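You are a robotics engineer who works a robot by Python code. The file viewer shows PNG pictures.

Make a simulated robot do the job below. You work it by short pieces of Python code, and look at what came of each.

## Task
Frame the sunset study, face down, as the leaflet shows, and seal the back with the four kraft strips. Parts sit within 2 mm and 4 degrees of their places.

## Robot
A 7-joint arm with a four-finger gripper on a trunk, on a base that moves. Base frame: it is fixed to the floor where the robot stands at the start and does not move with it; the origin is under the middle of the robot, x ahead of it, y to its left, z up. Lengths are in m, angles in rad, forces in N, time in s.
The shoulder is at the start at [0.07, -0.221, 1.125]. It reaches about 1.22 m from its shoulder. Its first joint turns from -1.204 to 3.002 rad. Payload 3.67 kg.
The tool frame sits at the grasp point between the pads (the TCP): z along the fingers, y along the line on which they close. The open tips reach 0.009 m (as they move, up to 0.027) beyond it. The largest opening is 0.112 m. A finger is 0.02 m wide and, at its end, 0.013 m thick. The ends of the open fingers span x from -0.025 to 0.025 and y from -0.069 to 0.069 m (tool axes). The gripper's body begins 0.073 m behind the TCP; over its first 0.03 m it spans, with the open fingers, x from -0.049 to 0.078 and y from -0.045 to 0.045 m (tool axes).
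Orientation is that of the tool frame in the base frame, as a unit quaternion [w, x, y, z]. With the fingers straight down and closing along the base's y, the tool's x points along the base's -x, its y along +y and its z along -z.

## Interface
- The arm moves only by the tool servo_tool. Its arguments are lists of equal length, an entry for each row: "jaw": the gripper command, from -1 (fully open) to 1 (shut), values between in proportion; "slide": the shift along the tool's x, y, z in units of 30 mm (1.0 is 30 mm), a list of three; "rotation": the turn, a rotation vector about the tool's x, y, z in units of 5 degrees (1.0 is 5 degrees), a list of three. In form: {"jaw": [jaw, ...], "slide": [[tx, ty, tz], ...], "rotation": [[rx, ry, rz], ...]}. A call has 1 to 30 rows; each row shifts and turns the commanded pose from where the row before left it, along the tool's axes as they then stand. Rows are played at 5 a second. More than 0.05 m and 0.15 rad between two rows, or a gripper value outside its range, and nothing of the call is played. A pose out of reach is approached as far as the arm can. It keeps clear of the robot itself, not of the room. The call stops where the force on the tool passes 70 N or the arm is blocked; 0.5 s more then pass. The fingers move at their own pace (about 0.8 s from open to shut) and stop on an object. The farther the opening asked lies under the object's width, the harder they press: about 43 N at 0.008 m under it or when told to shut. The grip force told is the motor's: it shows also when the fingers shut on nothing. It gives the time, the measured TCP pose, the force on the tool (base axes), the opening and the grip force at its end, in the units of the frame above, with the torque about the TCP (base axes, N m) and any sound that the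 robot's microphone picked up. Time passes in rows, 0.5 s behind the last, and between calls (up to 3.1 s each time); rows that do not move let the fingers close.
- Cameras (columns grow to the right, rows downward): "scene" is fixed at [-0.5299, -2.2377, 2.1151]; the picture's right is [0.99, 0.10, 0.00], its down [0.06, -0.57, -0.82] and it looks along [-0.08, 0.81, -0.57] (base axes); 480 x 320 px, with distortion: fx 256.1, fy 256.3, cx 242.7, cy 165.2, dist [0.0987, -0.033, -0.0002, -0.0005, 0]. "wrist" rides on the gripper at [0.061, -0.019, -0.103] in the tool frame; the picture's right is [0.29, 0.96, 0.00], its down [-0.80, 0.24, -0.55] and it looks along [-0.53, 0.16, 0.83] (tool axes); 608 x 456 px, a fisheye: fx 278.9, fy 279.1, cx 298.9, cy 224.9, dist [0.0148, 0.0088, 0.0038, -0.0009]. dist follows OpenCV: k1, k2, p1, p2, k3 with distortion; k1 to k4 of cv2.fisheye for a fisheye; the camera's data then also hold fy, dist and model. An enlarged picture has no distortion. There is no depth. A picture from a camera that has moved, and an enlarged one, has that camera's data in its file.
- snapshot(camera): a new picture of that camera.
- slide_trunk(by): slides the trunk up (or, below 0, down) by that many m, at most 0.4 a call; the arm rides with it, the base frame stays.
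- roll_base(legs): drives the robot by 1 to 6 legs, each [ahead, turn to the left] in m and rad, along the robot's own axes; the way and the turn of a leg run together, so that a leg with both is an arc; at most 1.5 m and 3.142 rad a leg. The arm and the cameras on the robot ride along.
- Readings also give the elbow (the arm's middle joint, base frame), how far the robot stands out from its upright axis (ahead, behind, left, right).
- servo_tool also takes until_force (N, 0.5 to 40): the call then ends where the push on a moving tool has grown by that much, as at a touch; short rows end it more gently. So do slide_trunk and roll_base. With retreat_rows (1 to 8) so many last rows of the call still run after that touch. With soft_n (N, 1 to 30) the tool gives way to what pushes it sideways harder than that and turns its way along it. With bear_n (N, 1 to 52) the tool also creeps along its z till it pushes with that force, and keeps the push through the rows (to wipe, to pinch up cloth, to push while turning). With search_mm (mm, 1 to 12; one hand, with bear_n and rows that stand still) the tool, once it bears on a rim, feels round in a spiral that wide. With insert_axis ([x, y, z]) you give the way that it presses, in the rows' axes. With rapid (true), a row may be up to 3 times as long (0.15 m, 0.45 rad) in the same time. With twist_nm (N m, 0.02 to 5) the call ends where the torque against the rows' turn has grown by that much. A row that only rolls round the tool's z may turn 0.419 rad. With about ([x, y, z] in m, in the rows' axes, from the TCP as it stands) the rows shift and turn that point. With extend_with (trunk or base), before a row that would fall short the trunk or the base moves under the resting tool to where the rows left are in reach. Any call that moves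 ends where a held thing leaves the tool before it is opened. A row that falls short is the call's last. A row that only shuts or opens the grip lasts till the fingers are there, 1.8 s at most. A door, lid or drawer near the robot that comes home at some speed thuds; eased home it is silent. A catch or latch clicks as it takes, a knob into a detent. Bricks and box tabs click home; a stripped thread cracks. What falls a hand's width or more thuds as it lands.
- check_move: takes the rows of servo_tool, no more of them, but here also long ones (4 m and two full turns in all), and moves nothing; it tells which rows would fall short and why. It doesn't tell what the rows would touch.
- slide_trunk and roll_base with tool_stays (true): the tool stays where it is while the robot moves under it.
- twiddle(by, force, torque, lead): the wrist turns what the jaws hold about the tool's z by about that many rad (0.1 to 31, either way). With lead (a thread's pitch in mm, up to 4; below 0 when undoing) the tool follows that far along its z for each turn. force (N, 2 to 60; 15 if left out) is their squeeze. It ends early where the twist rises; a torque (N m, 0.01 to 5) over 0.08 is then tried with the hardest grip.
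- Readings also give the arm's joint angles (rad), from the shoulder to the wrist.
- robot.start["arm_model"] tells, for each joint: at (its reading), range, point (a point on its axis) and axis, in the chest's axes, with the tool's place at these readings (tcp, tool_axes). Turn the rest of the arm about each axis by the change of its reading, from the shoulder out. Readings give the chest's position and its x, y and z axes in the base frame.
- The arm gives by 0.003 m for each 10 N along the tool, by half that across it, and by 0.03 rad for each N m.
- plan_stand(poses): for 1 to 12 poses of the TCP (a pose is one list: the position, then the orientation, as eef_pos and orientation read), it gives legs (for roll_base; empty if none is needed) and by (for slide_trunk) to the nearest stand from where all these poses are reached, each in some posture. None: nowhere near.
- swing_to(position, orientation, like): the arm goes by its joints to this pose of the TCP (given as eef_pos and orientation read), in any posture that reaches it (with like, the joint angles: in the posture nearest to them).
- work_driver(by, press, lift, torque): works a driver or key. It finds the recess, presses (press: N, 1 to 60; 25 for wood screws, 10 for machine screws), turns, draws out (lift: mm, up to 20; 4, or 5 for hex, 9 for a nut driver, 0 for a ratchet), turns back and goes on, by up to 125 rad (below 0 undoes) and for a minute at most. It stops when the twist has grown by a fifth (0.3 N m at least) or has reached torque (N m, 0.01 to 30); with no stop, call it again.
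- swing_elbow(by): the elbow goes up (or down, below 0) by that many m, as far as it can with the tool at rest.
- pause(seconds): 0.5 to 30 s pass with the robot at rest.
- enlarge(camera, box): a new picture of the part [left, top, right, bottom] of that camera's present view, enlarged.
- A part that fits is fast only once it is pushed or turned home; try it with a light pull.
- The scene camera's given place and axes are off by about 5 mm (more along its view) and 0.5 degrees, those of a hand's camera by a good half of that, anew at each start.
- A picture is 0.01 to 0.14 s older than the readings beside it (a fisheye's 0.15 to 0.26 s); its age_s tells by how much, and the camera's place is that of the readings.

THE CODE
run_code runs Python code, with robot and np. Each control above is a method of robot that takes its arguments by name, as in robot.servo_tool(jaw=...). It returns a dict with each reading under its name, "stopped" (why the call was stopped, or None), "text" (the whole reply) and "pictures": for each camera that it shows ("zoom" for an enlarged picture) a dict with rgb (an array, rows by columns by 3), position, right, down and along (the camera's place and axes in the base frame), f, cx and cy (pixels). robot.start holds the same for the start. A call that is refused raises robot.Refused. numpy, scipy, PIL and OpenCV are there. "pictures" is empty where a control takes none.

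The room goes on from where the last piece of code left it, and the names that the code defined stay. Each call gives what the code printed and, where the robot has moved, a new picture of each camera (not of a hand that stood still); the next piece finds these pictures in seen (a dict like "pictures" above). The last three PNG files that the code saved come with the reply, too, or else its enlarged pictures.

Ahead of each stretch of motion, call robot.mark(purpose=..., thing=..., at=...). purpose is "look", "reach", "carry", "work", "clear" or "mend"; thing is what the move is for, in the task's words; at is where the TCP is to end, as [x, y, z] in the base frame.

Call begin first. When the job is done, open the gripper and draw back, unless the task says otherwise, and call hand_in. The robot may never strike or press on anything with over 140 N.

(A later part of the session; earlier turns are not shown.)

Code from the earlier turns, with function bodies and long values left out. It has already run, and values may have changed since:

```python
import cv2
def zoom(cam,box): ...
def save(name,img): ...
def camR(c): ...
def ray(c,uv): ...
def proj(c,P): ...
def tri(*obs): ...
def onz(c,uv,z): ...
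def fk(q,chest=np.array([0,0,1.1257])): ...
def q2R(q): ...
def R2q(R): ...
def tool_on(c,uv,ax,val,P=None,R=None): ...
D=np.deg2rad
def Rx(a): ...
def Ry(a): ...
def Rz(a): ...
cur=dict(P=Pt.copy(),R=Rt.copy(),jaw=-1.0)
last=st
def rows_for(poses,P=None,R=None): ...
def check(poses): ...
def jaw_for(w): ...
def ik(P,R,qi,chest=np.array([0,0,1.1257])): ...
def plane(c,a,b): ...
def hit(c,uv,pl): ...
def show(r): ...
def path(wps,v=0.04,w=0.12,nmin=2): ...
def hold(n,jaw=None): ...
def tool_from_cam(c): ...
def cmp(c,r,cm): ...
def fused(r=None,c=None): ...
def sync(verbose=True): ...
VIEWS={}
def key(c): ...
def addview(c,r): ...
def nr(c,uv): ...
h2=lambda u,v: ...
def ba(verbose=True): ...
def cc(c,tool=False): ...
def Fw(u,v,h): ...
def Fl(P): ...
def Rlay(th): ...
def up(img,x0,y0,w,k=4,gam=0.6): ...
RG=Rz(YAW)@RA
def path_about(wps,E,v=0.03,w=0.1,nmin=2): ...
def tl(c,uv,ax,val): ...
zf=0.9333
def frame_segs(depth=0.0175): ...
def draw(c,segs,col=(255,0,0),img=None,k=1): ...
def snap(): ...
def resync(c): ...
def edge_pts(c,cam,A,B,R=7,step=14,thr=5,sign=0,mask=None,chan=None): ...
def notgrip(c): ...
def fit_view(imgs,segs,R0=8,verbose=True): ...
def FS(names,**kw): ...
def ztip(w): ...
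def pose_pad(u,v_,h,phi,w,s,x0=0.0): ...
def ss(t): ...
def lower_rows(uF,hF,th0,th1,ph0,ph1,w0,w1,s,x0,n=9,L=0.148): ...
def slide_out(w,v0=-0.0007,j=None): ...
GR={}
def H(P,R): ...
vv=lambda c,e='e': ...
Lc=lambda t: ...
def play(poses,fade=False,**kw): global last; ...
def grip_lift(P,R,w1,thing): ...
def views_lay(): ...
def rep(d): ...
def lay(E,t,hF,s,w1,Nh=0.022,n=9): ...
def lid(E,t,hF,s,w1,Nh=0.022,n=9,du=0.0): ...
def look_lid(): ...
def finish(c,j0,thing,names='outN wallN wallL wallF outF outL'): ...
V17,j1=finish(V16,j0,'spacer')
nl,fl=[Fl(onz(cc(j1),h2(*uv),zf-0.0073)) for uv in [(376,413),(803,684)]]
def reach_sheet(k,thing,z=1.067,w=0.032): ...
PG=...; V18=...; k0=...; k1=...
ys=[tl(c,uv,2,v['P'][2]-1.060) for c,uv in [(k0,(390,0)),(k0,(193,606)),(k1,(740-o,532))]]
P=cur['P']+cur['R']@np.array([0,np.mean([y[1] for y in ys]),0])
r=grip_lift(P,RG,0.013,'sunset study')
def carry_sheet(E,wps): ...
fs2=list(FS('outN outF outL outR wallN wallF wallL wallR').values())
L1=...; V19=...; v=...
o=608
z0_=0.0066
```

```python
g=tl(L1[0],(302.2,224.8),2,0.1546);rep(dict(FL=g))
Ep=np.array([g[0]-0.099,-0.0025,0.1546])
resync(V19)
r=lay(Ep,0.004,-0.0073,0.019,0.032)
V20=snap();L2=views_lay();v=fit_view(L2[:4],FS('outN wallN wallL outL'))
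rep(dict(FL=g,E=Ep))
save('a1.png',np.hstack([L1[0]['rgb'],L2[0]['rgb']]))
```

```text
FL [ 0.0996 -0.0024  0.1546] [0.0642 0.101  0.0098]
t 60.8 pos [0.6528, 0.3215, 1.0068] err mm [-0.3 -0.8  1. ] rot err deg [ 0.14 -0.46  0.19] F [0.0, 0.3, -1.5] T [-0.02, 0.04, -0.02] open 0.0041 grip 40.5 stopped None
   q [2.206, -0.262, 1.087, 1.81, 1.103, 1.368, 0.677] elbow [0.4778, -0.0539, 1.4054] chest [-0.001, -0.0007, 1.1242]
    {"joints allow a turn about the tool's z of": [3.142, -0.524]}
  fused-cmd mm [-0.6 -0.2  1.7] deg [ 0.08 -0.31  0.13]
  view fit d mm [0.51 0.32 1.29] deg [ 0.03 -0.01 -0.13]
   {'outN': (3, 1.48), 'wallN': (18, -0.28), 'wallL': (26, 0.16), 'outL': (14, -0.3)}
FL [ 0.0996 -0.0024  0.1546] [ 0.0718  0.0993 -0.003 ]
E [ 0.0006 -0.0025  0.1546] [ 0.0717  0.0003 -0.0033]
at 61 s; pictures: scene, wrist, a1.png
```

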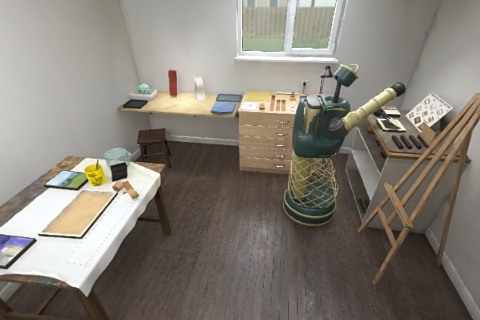

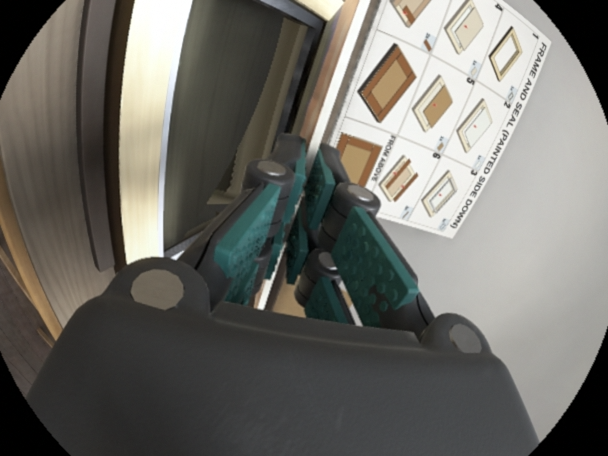

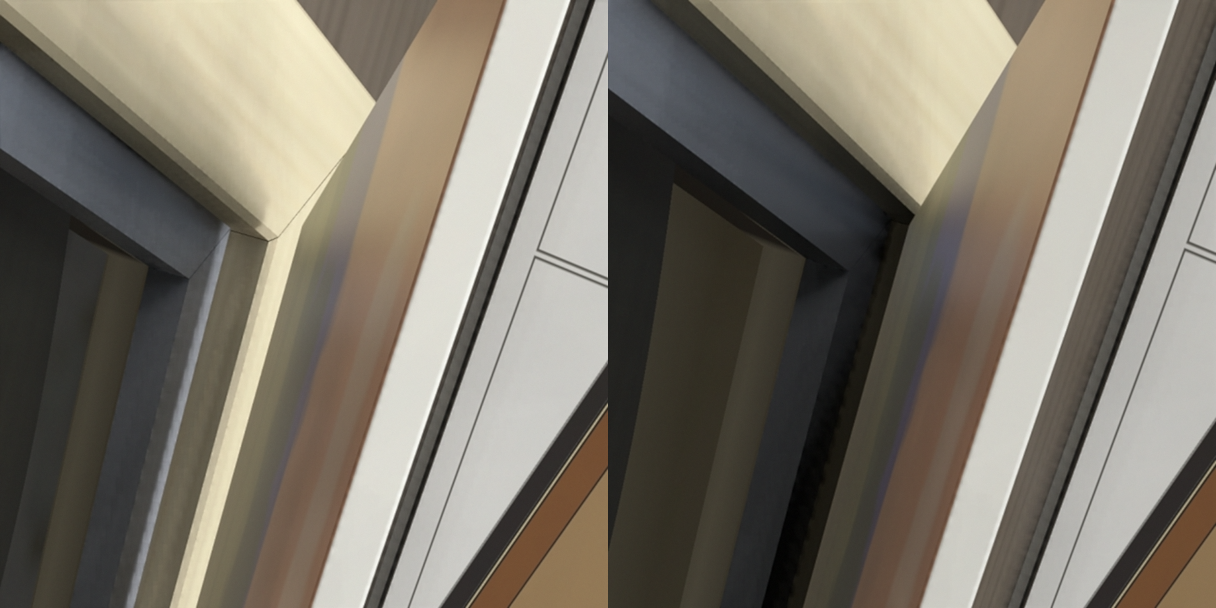

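```python
v=fit_view(L2[:4],FS('outN wallN wallL outL'),R0=12);rep(dict(E=Ep))
resync(V20)
r=play(path_about([(Fw(0.0718,0,-0.0078),Rlay(30),1)],Ep,v=0.003))
V21=snap();L2=views_lay();v=fit_view(L2[:4],FS('outN wallN wallL outL'),R0=12);rep(dict(E=Ep))
e=Fl(v['Pe']+v['Re']@Ep)
save('a1.png',L2[0]['rgb'])
if e[2]<-0.0055 and abs(e[1])<0.0015:
    resync(V21);r=lid(Ep,0.004,-0.0073,0.019,0.032);V22,j0=look_lid()
```

```text
view fit d mm [1.38 0.53 0.64] deg [ 0.02  0.   -0.08]
   {'outN': (76, -0.04), 'wallN': (68, -0.59), 'wallL': (26, -0.11), 'outL': (14, 0.05)}
E [ 0.0006 -0.0025  0.1546] [ 0.0725  0.0006 -0.004 ]
t 61.8 pos [0.6535, 0.3209, 1.0046] err mm [-0.  -1.3 -0.4] rot err deg [ 0.16 -0.03  0.01] F [-1.0, 2.3, -0.2] T [0.12, -0.13, 0.17] open 0.0041 grip 40.7 stopped None
   q [2.201, -0.262, 1.086, 1.808, 1.105, 1.368, 0.679] elbow [0.4778, -0.0538, 1.3991] chest [-0.0012, -0.0005, 1.1243]
    {"joints allow a turn about the tool's z of": [3.142, -0.524]}
  fused-cmd mm [-0.4 -0.8 -0.7] deg [ 0.15  0.01 -0.08]
  view fit d mm [ 0.63 -0.1  -0.64] deg [ 0.03 -0.01 -0.04]
   {'outN': (75, -0.02), 'wallN': (70, -0.5), 'wallL': (26, -0.01), 'outL': (8, 0.22)}
E [ 0.0006 -0.0025  0.1546] [ 0.072  -0.0009 -0.0092]
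t 64.6 pos [0.6493, 0.3225, 0.9729] err mm [-0.5  0.1  1.2] rot err deg [-0.51  0.14 -0.14] F [-0.5, 0.8, 0.6] T [0.04, 0.03, -0.02] open 0.0323 grip 0.1 stopped None
   q [2.098, -0.18, 1.162, 1.731, 1.351, 1.265, 0.443] elbow [0.5123, -0.0944, 1.3639] chest [-0.0012, -0.0006, 1.1242]
    {"joints allow a turn about the tool's z of": [2.967, -3.491]}
  fused-cmd mm [-1.5 -0.2  0.1] deg [-0.48  0.2  -0.18]
at 65 s; pictures: scene, wrist, a1.png, a2.png, a0.png
```

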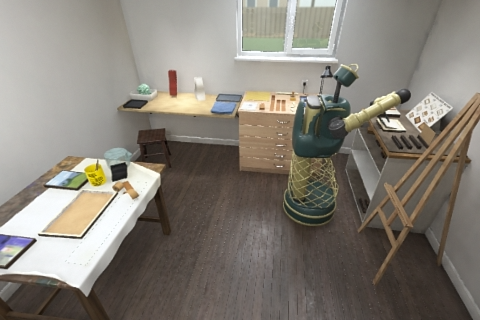

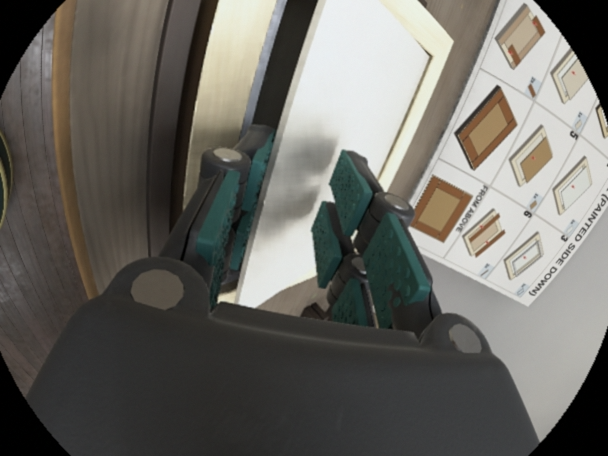

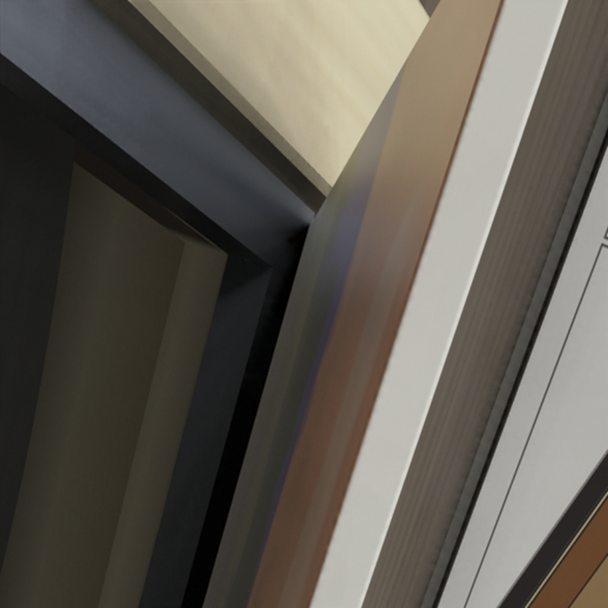

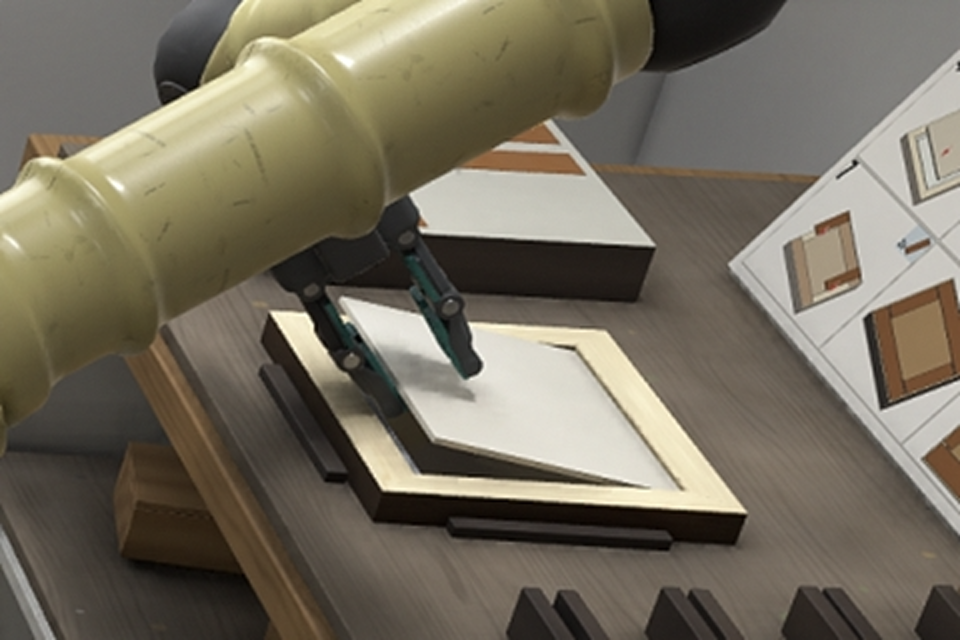

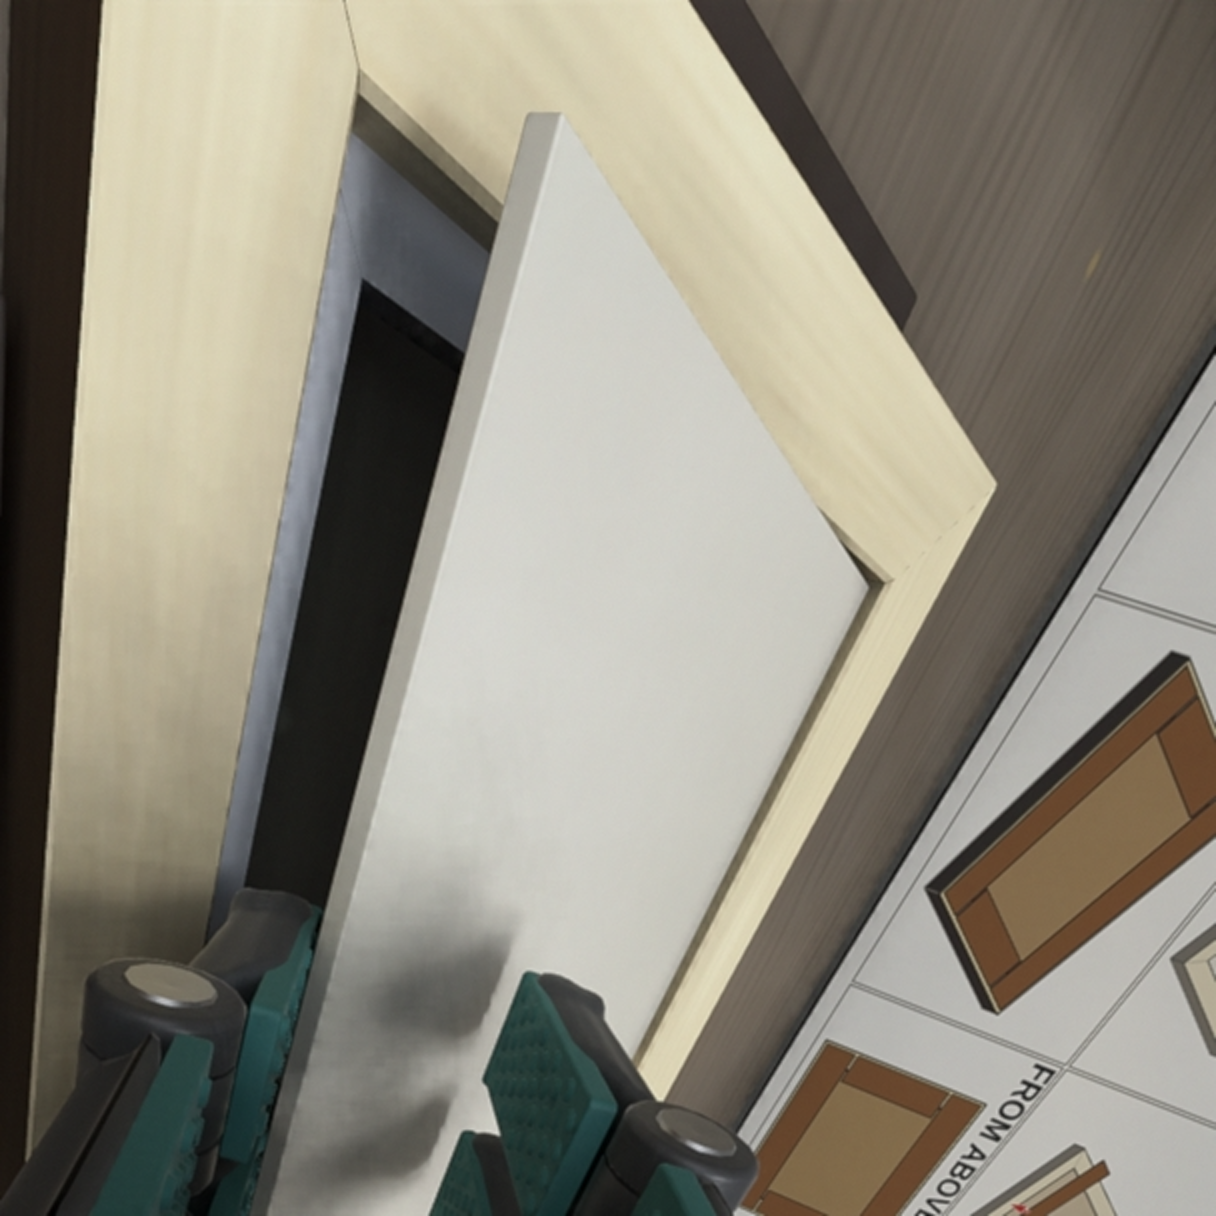

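```python
def lid_state(j0,uvFL,uvNL,uvN2,htop):
    v=fit_view([j0],FS('outN wallN wallL wallF outF outL'));cam=cc(j0)
    F_=onz(cam,h2(*uvFL),zf+htop);o_,d=ray(cam,h2(*uvNL))
    ts_=np.linspace(0.07,0.135,3000);i=np.argmin(abs(np.linalg.norm(o_+ts_[:,None]*d-F_,axis=1)-0.148))
    print('FL',Fl(F_),'NL by length',Fl(o_+ts_[i]*d))
    for hh in (0.024,0.026,0.028): print(hh,Fl(onz(cam,h2(*uvNL),zf+hh)),Fl(onz(cam,h2(*uvN2),zf+hh)))
lid_state(j0,(869,587),(563,114),(268,1214),-0.0033)
```

```text
view fit d mm [ 1.41 -0.77 -0.29] deg [-0.04  0.1   0.  ]
   {'outN': (39, 0.05), 'wallN': (5, -0.56), 'wallL': (4, 0.37), 'wallF': (18, -0.48), 'outF': (24, 0.43), 'outL': (20, -0.01)}
FL [ 0.0736  0.0984 -0.0033] NL by length [-0.0716  0.0979  0.0253]
0.024 [-0.0705  0.0985  0.024 ] [-0.0704 -0.0211  0.024 ]
0.026 [-0.0722  0.0976  0.026 ] [-0.0721 -0.0192  0.026 ]
0.028 [-0.074   0.0966  0.028 ] [-0.0739 -0.0173  0.028 ]
at 65 s; pictures: none, as the robot has not moved
```

```python
V23,j1=finish(V22,j0,'sunset study')
```

```text
view fit d mm [ 1.39 -0.77 -0.23] deg [-0.04  0.12 -0.01]
   {'outN': (39, 0.04), 'wallN': (6, -0.6), 'wallL': (4, 0.3), 'wallF': (18, -0.52), 'outF': (24, 0.52), 'outL': (20, -0.01)}
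tip [-0.0598 -0.0019  0.0072]
t 66.7 pos [0.635, 0.3226, 0.9764] err mm [1.1 0.2 0.1] rot err deg [ 0.49 -0.34  0.25] F [-0.1, 0.1, -0.7] T [0.01, -0.01, -0.01] open 0.0319 grip 0.0 stopped None
   q [2.063, -0.134, 1.223, 1.712, 1.489, 1.251, 0.335] elbow [0.5253, -0.1171, 1.3547] chest [-0.001, -0.001, 1.1242]
    {"joints allow a turn about the tool's z of": [2.618, -3.316]}
  fused-cmd mm [ 0.8 -0.2  0.1] deg [ 0.42 -0.24  0.22]
at 67 s; pictures: scene, wrist, a2.png, a0.png
```

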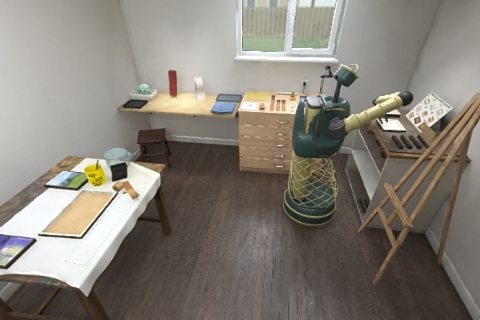

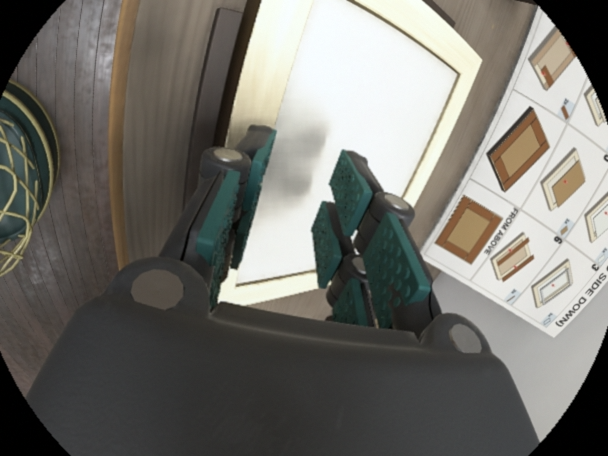

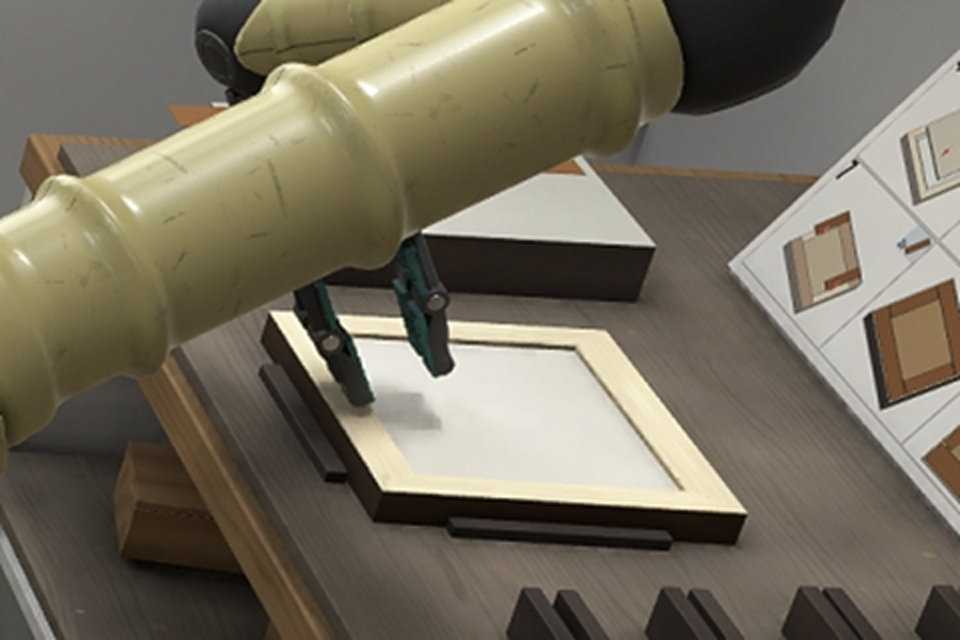

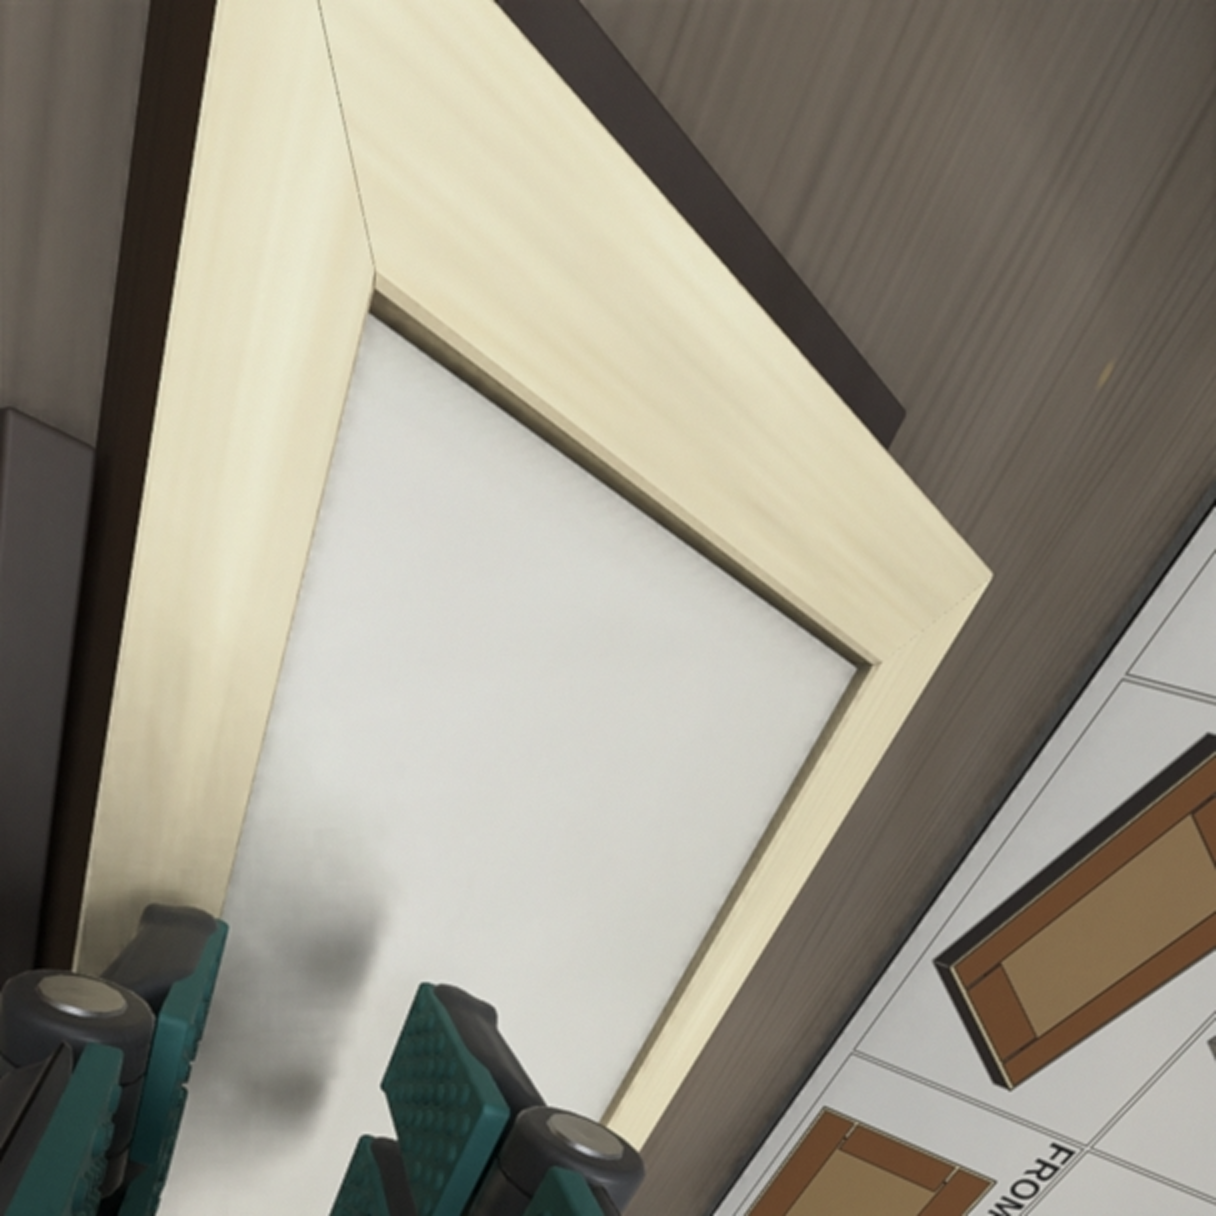

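```python
chk=zoom('wrist',[205,235,345,325]);save('a1.png',chk['rgb'])
PG,V24,k0,k1=reach_sheet('back','backing board')
```

```text
t 70.7 pos [0.8737, -0.0149, 1.0669] err mm [ 0.1 -2.  -0.1] rot err deg [-0.24  0.09  0.17] F [0.1, -0.7, 0.6] T [0.0, 0.0, 0.03] open 0.0319 grip 0.1 stopped None
   q [1.922, 0.344, 1.316, 1.278, 1.925, 1.55, -0.642] elbow [0.5459, -0.3631, 1.2865] chest [-0.001, -0.0009, 1.1242]
    {"joints allow a turn about the tool's z of": [4.014, -2.269]}
  fused-cmd mm [ 0.2 -1.3  0.3] deg [-0.21  0.3   0.11]
at 71 s; pictures: scene, wrist, a1.png, a0.png
```

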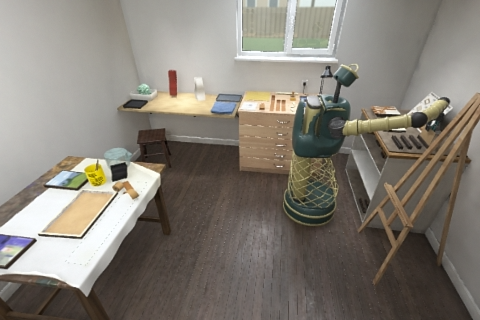

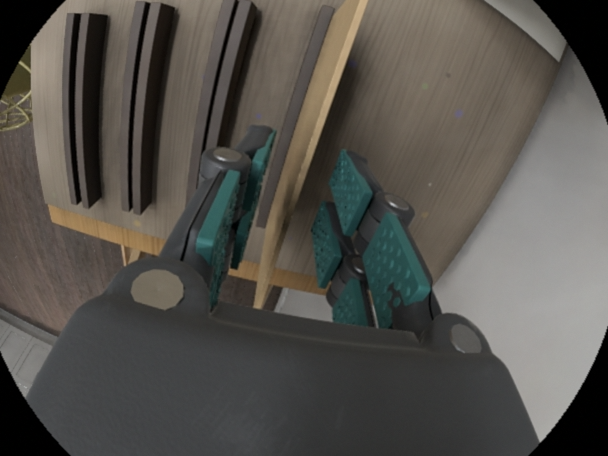

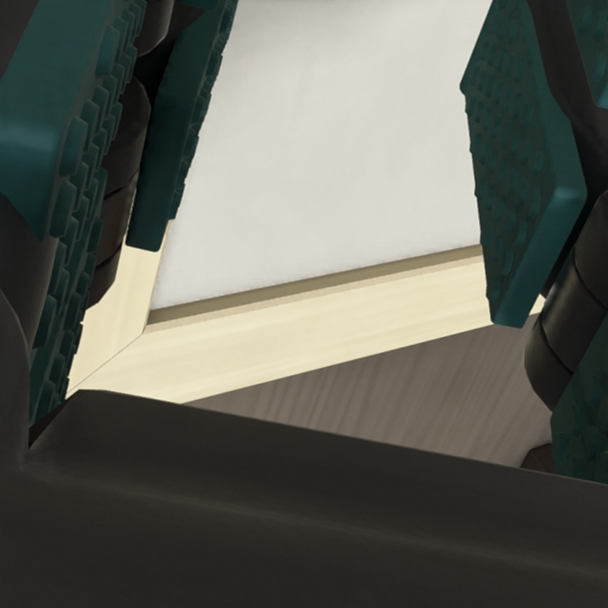

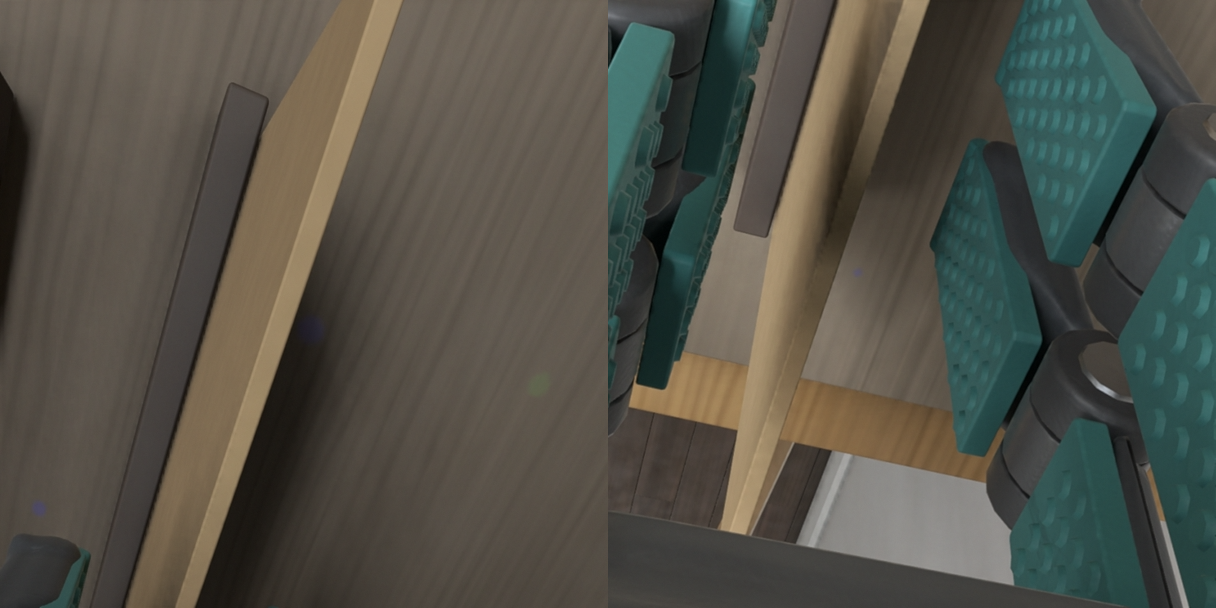

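```python
o=608;v=VIEWS[key(V24)]
ys=[tl(c,uv,2,v['P'][2]-1.060) for c,uv in [(k0,(391,0)),(k0,(187,606)),(k1,(739-o,532))]];print(ys)
resync(V24)
P=cur['P']+cur['R']@np.array([0,np.mean([y[1] for y in ys]),0]);P[2]=1.0665
r=grip_lift(P,cur['R'],0.013,'backing board')
if not r['stopped'] and r['opening']>0.002:
    Eb=np.array([0,-0.002,0.154])
    V25,L1,v=carry_sheet(Eb,[([0.835,0.15,0.975],Rlay(80),1),(Fw(0.078,-0.05,0.032),Rlay(56),1)])
```

```text
[array([ 0.0938, -0.0001,  0.0073]), array([ 0.0263, -0.0004,  0.0073]), array([-0.0783, -0.001 ,  0.0073])]
t 72.5 pos [0.8732, -0.0144, 1.0654] err mm [-0.  -0.2 -1.1] rot err deg [-0.03 -0.05 -0.1 ] F [0.2, 0.1, 0.8] T [0.02, 0.04, -0.07] open 0.0031 grip 39.4 stopped None
   q [1.92, 0.344, 1.314, 1.278, 1.925, 1.548, -0.639] elbow [0.5443, -0.3635, 1.2859] chest [-0.0011, -0.001, 1.1242]
    {'mean force': [0.01, 0.38, 0.47], "joints allow a turn about the tool's z of": [4.014, -2.269]}
t 74.7 pos [0.874, -0.0128, 1.1064] err mm [ 0.8  1.4 -0.1] rot err deg [ 0.05 -0.13  0.22] F [-0.8, -0.4, -0.3] T [0.01, -0.02, 0.05] open 0.0031 grip 39.3 stopped None
   q [1.957, 0.332, 1.33, 1.243, 1.951, 1.593, -0.656] elbow [0.5411, -0.3574, 1.3055] chest [-0.0011, -0.0011, 1.1242]
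    {"joints allow a turn about the tool's z of": [4.014, -2.269]}
[ 0.8704 -0.0146  0.9525]
t 78.4 pos [0.6459, 0.3227, 1.0218] err mm [-2.1 -0.4 -1.2] rot err deg [ 0.3  -0.03  0.09] F [0.0, 0.1, -0.2] T [0.03, 0.06, -0.04] open 0.0031 grip 39.4 stopped None
   q [2.21, -0.246, 1.119, 1.819, 1.115, 1.388, 0.66] elbow [0.4739, -0.0622, 1.4042] chest [-0.0011, -0.0009, 1.1244]
    {"joints allow a turn about the tool's z of": [2.967, -0.698]}
  fused-cmd mm [-2.1 -0.3 -1.3] deg [0.36 0.03 0.15]
  view fit d mm [0.91 0.28 1.26] deg [-0.18  0.81  0.06]
   {'outN': (77, 0.17), 'wallN': (72, -0.11), 'wallL': (45, 0.14), 'outL': (23, -0.23), 'wallF': (68, 0.17)}
at 78 s; pictures: scene, wrist, a0.png
```

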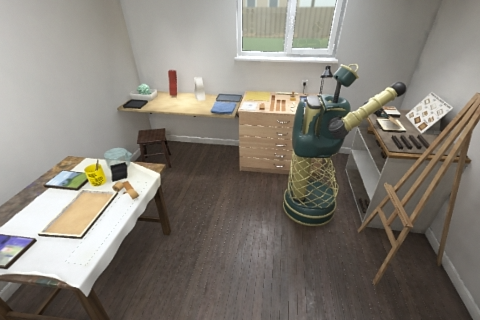

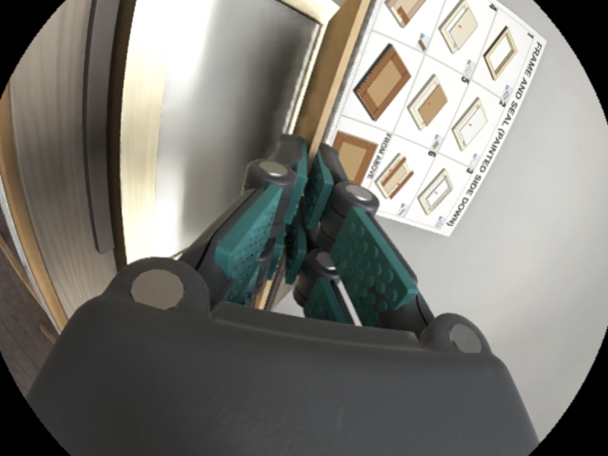

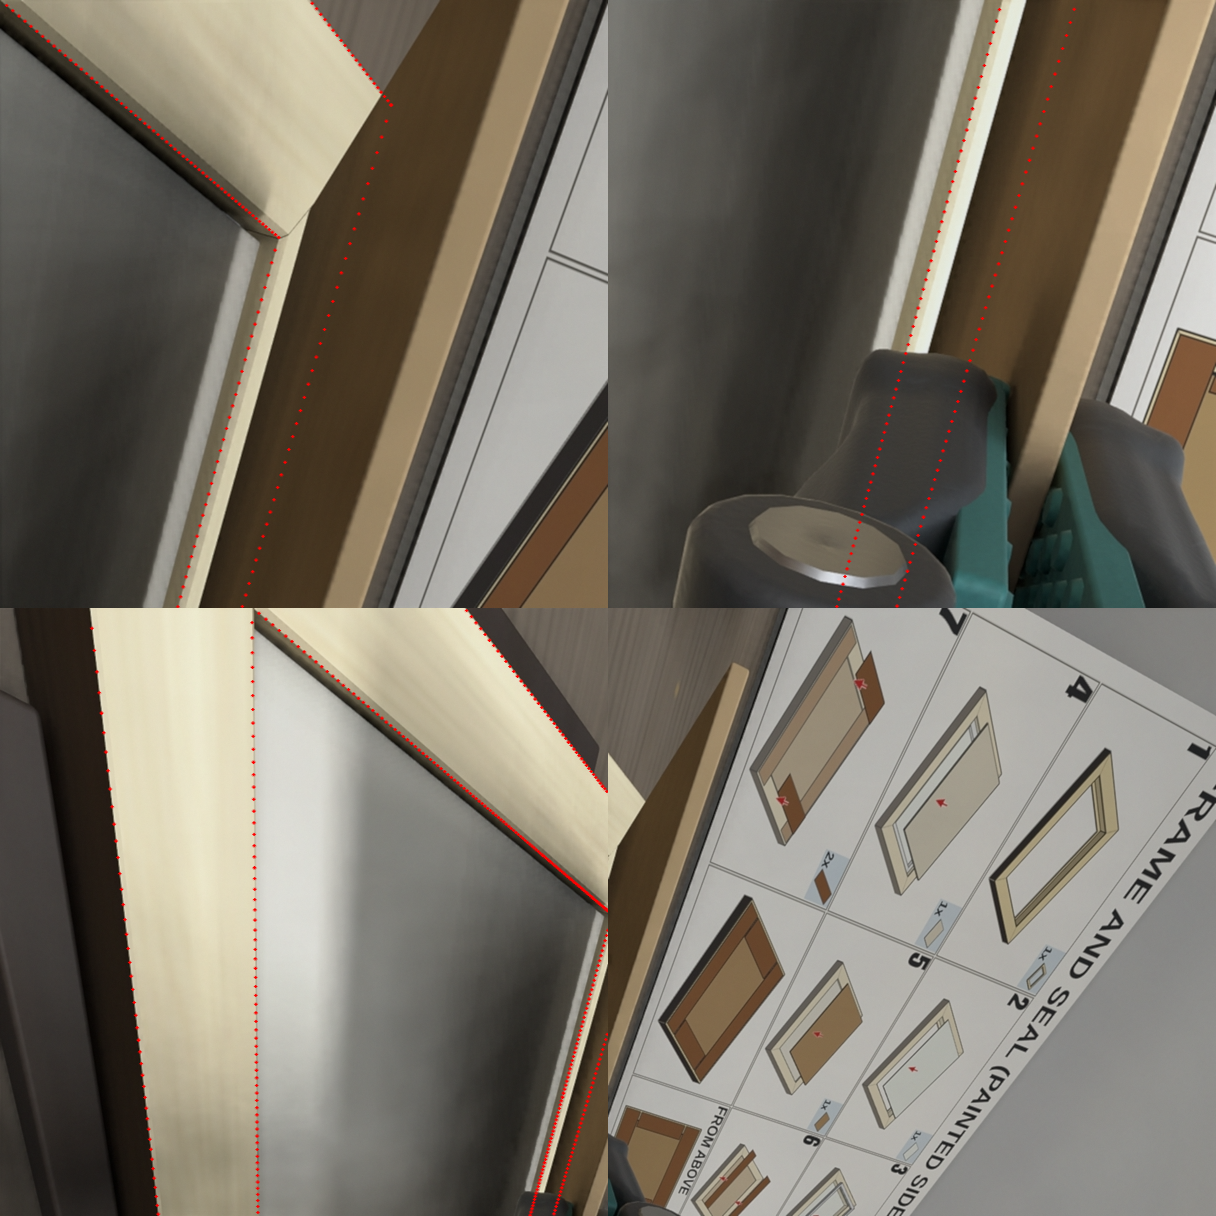

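```python
t_=zoom('wrist',[275,0,375,80]);print(t_['age_s'],L1[0]['age_s'],t_['position'],L1[0]['position'])
print('shift w/o pause',cv2.phaseCorrelate(L1[0]['rgb'][:300,:300].mean(2),t_['rgb'][:300,:300].mean(2)))
def rest(s=0.5):
    global last
    last=robot.pause(seconds=s);show(last);return snap()
V26=rest();L2=views_lay()
print('shift after pause',cv2.phaseCorrelate(L1[0]['rgb'][:300,:300].mean(2),L2[0]['rgb'][:300,:300].mean(2)))
v=fit_view(L2[:4],FS('outN wallN wallL outL wallF'),R0=10)
save('a0.png',np.vstack([np.hstack([draw(L2[0],fs2),draw(L2[1],fs2)]),np.hstack([draw(L2[2],fs2),L2[4]['rgb']])]))
save('a1.png',up(L2[0]['rgb'],230,160,150,5,1.0))
```

```text
0.165 0.165 [0.5505 0.3879 1.0579] [0.5505 0.3879 1.0579]
shift w/o pause ((0.007097729954210763, -0.002383789586133389), 0.9977943652186303)
t 78.9 pos [0.6458, 0.3232, 1.022] err mm [-2.2  0.1 -1. ] rot err deg [0.19 0.15 0.3 ] F [-0.1, 0.0, -1.1] T [-0.03, 0.03, 0.01] open 0.0031 grip 39.6 stopped None
   q [2.21, -0.244, 1.119, 1.819, 1.117, 1.388, 0.656] elbow [0.4739, -0.0622, 1.4042] chest [-0.0011, -0.0007, 1.1244]
    {'mean force': [-0.24, -0.26, -0.79]}
  fused-cmd mm [-2.  -0.2 -1. ] deg [0.27 0.16 0.19]
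shift after pause ((-0.637132572022324, -0.13882754552761867), 0.494583453090299)
  view fit d mm [ 0.07 -0.52 -0.3 ] deg [ 0.03  0.15 -0.07]
   {'outN': (78, 0.11), 'wallN': (72, -0.08), 'wallL': (42, 0.09), 'outL': (23, -0.14), 'wallF': (68, 0.26)}
at 79 s; pictures: scene, wrist, a0.png, a1.png
```

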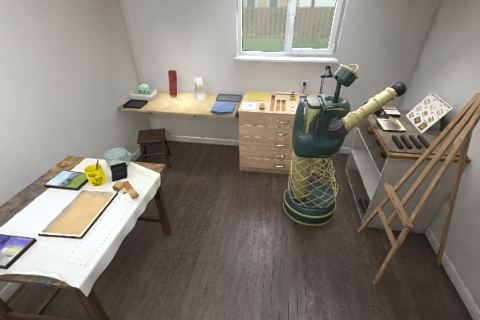

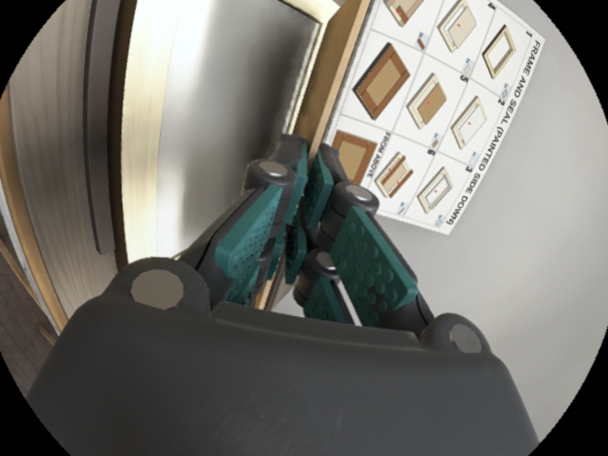

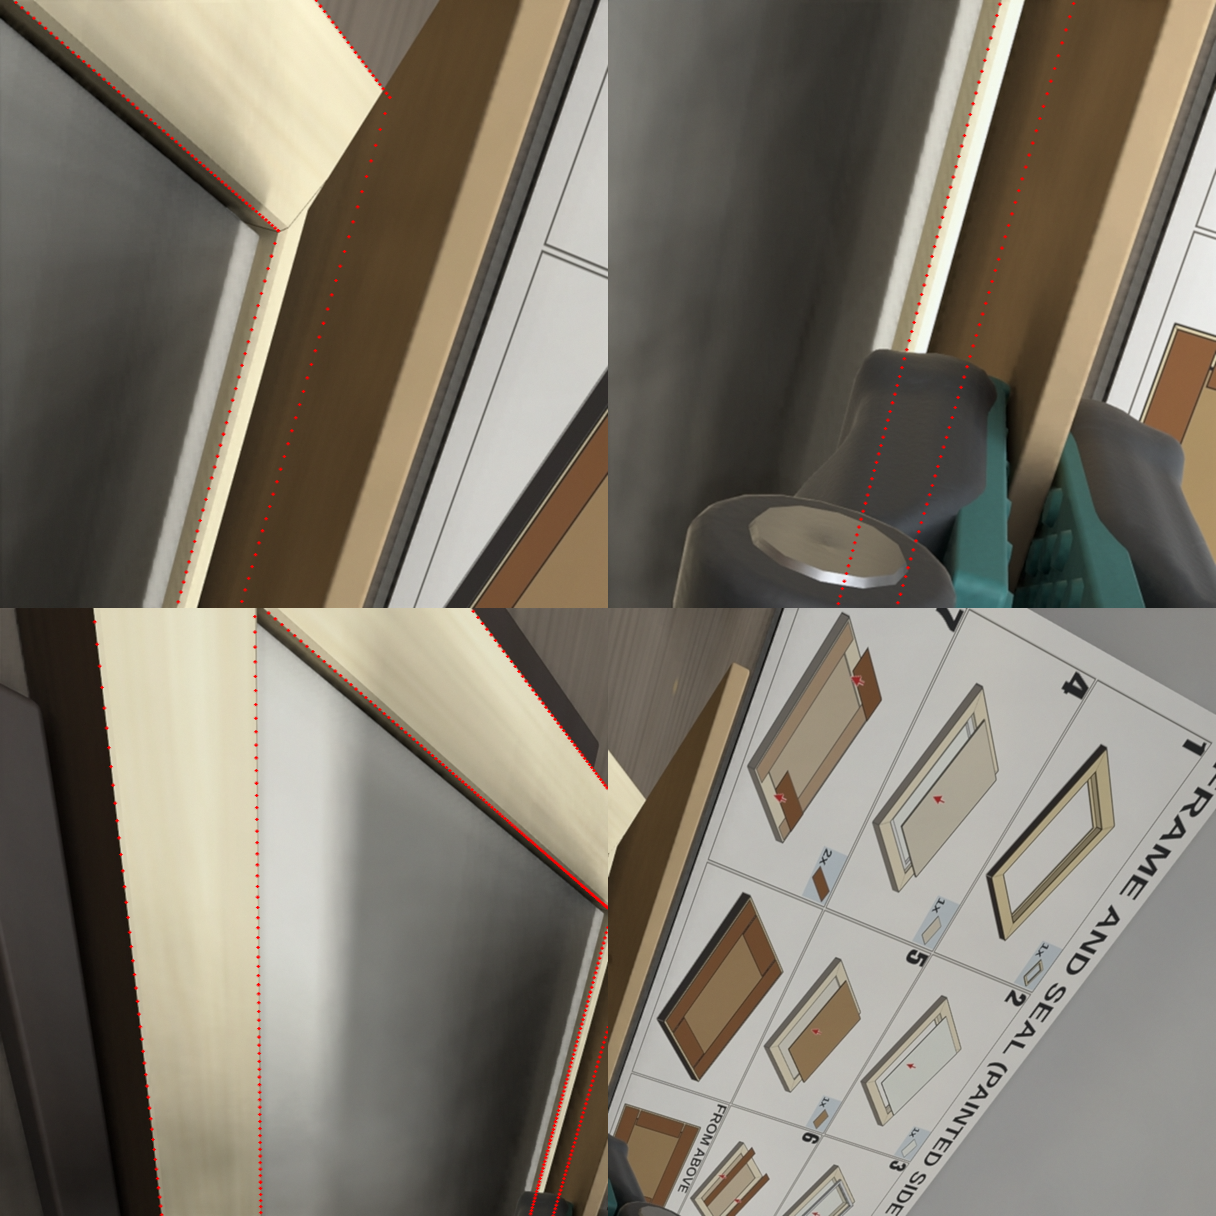

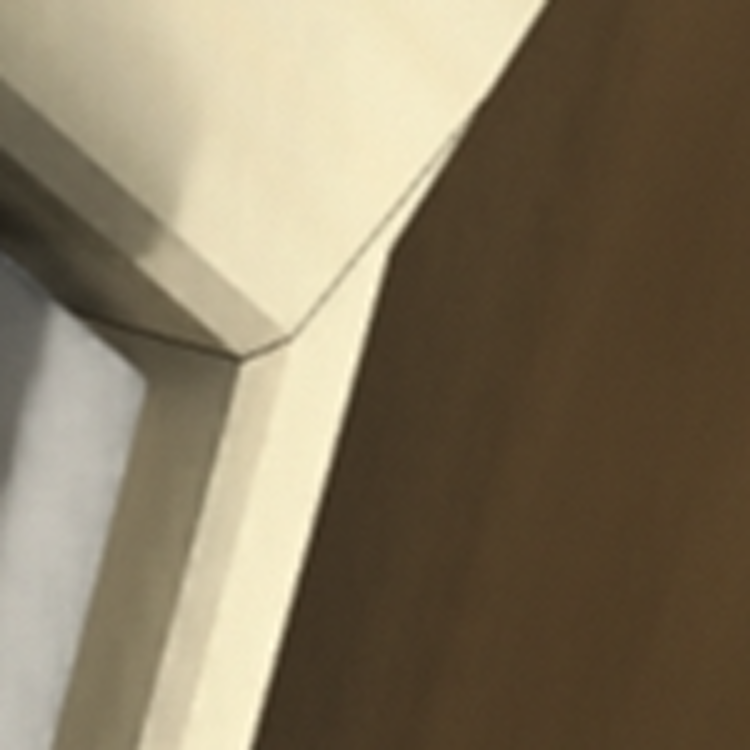

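```python
o=608;z0_=0.0058
g=tl(L2[0],(307.6,209.6),2,z0_+0.148)
rep(dict(NL=tl(L2[4],(734-o,662-o),2,z0_),FL=g,F2=tl(L2[1],(928-o,353),2,z0_+0.148)))
Eb=np.array([g[0]-0.099,g[1],g[2]]);rep(dict(E=Eb))
def still(p,n=1): return p+[p[-1]]*n
resync(V26)
r=play(still(path_about([(Fw(0.0695,0,0.003),Rlay(30),1),(Fw(0.0718,0,-0.0035),Rlay(30),1)],Eb,v=0.0035)),until_force=3)
V27=snap();L3=views_lay();v=fit_view(L3[:4],FS('outN wallN wallL outL'),R0=12)
rep(dict(FL=g,E=Eb))
save('a1.png',np.hstack([L2[0]['rgb'],L3[0]['rgb']]))
```

```text
NL [ 0.1013 -0.0012  0.0058] [-0.0641  0.1004  0.0849]
FL [ 0.1014 -0.0023  0.1538] [0.0632 0.1012 0.0093]
F2 [-0.0081 -0.0017  0.1538] [ 0.0637 -0.0083  0.0092]
E [ 0.0024 -0.0023  0.1538] [0.0634 0.0022 0.0088]
t 80.6 pos [0.6559, 0.3224, 1.0091] err mm [1.9 2.  0.4] rot err deg [-0.24 -0.2   0.05] F [-0.5, 0.6, 0.3] T [-0.01, 0.07, -0.03] open 0.0031 grip 39.6 stopped None
   q [2.194, -0.253, 1.094, 1.805, 1.096, 1.381, 0.661] elbow [0.4833, -0.057, 1.4018] chest [-0.001, -0.0005, 1.1244]
    {"joints allow a turn about the tool's z of": [3.142, -0.698]}
  fused-cmd mm [1.8 1.4 0.2] deg [-0.22 -0.24  0.06]
  view fit d mm [-0.27 -0.85  0.  ] deg [-0.   -0.02  0.03]
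   {'outN': (74, 0.05), 'wallN': (68, 0.06), 'wallL': (36, 0.09), 'outL': (12, -0.18)}
FL [ 0.1014 -0.0023  0.1538] [ 0.0736  0.0996 -0.003 ]
E [ 0.0024 -0.0023  0.1538] [ 0.0737  0.0006 -0.0027]
at 81 s; pictures: scene, wrist, a1.png
```

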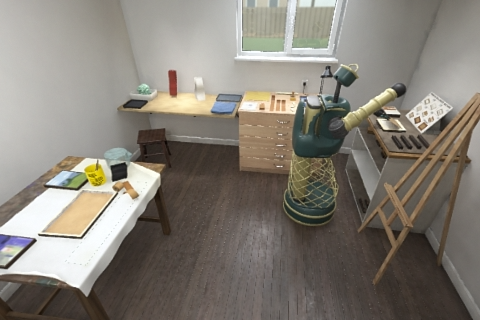

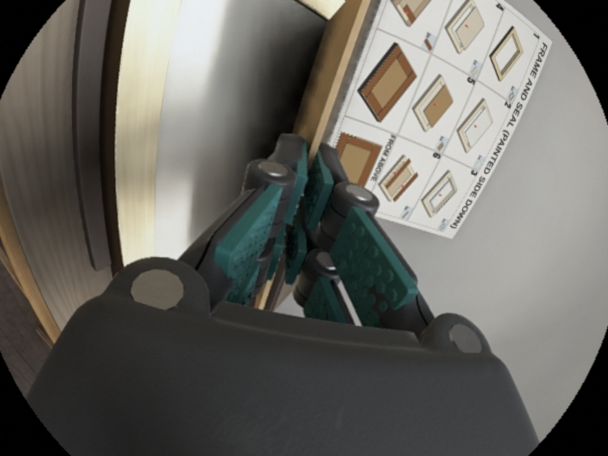

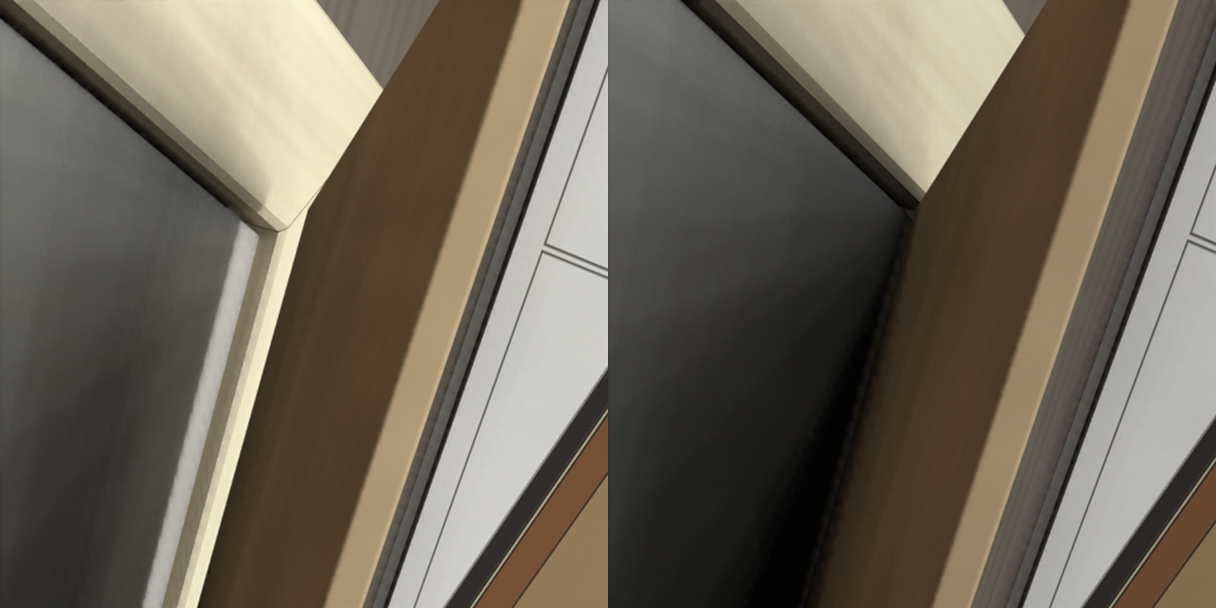

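```python
resync(V27)
def lid(E,t,hF,s,w1,Nh=0.022,n=9,du=0.0):
    w0=t+0.011;L=0.148
    P_=Fw(0.0742+du-t*0.5,0,hF-0.0005)-Rlay(30)@E
    p=[(P_,Rlay(30),1)]+[(P_,Rlay(30),jaw_for(w0))]*2
    th0=30-np.rad2deg((E[1]+t/2)/0.128)-2.4;th1=np.rad2deg(np.arcsin((Nh-hF)/L))
    for i in range(1,n+1):
        x=ss(i/n);th=th0+(th1-th0)*x;ph=30+20*x;w=w0+(w1-w0)*min(1,i/(n-1))
        uF=0.0742+du-t*np.sin(D(th))
        p.append(pose_pad(uF-L*np.cos(D(th)),0,hF+L*np.sin(D(th)),ph,w,s,E[0]))
    return play(still(p))
r=lid(Eb,0.003,-0.0033,0.0198,0.032);V28,j0=look_lid()
```

```text
t 83.8 pos [0.6488, 0.3208, 0.9697] err mm [-1.   0.2 -1.4] rot err deg [-0.12 -0.05 -0.26] F [-0.5, -0.3, -0.8] T [0.0, 0.01, 0.01] open 0.0333 grip 0.3 stopped None
   q [2.086, -0.173, 1.169, 1.738, 1.333, 1.276, 0.452] elbow [0.5189, -0.0997, 1.3618] chest [-0.0011, -0.0008, 1.1244]
    {"joints allow a turn about the tool's z of": [2.967, -3.491]}
  fused-cmd mm [-1.3  0.3 -0.7] deg [-0.09  0.03 -0.26]
at 84 s; pictures: scene, wrist, a2.png, a0.png
```

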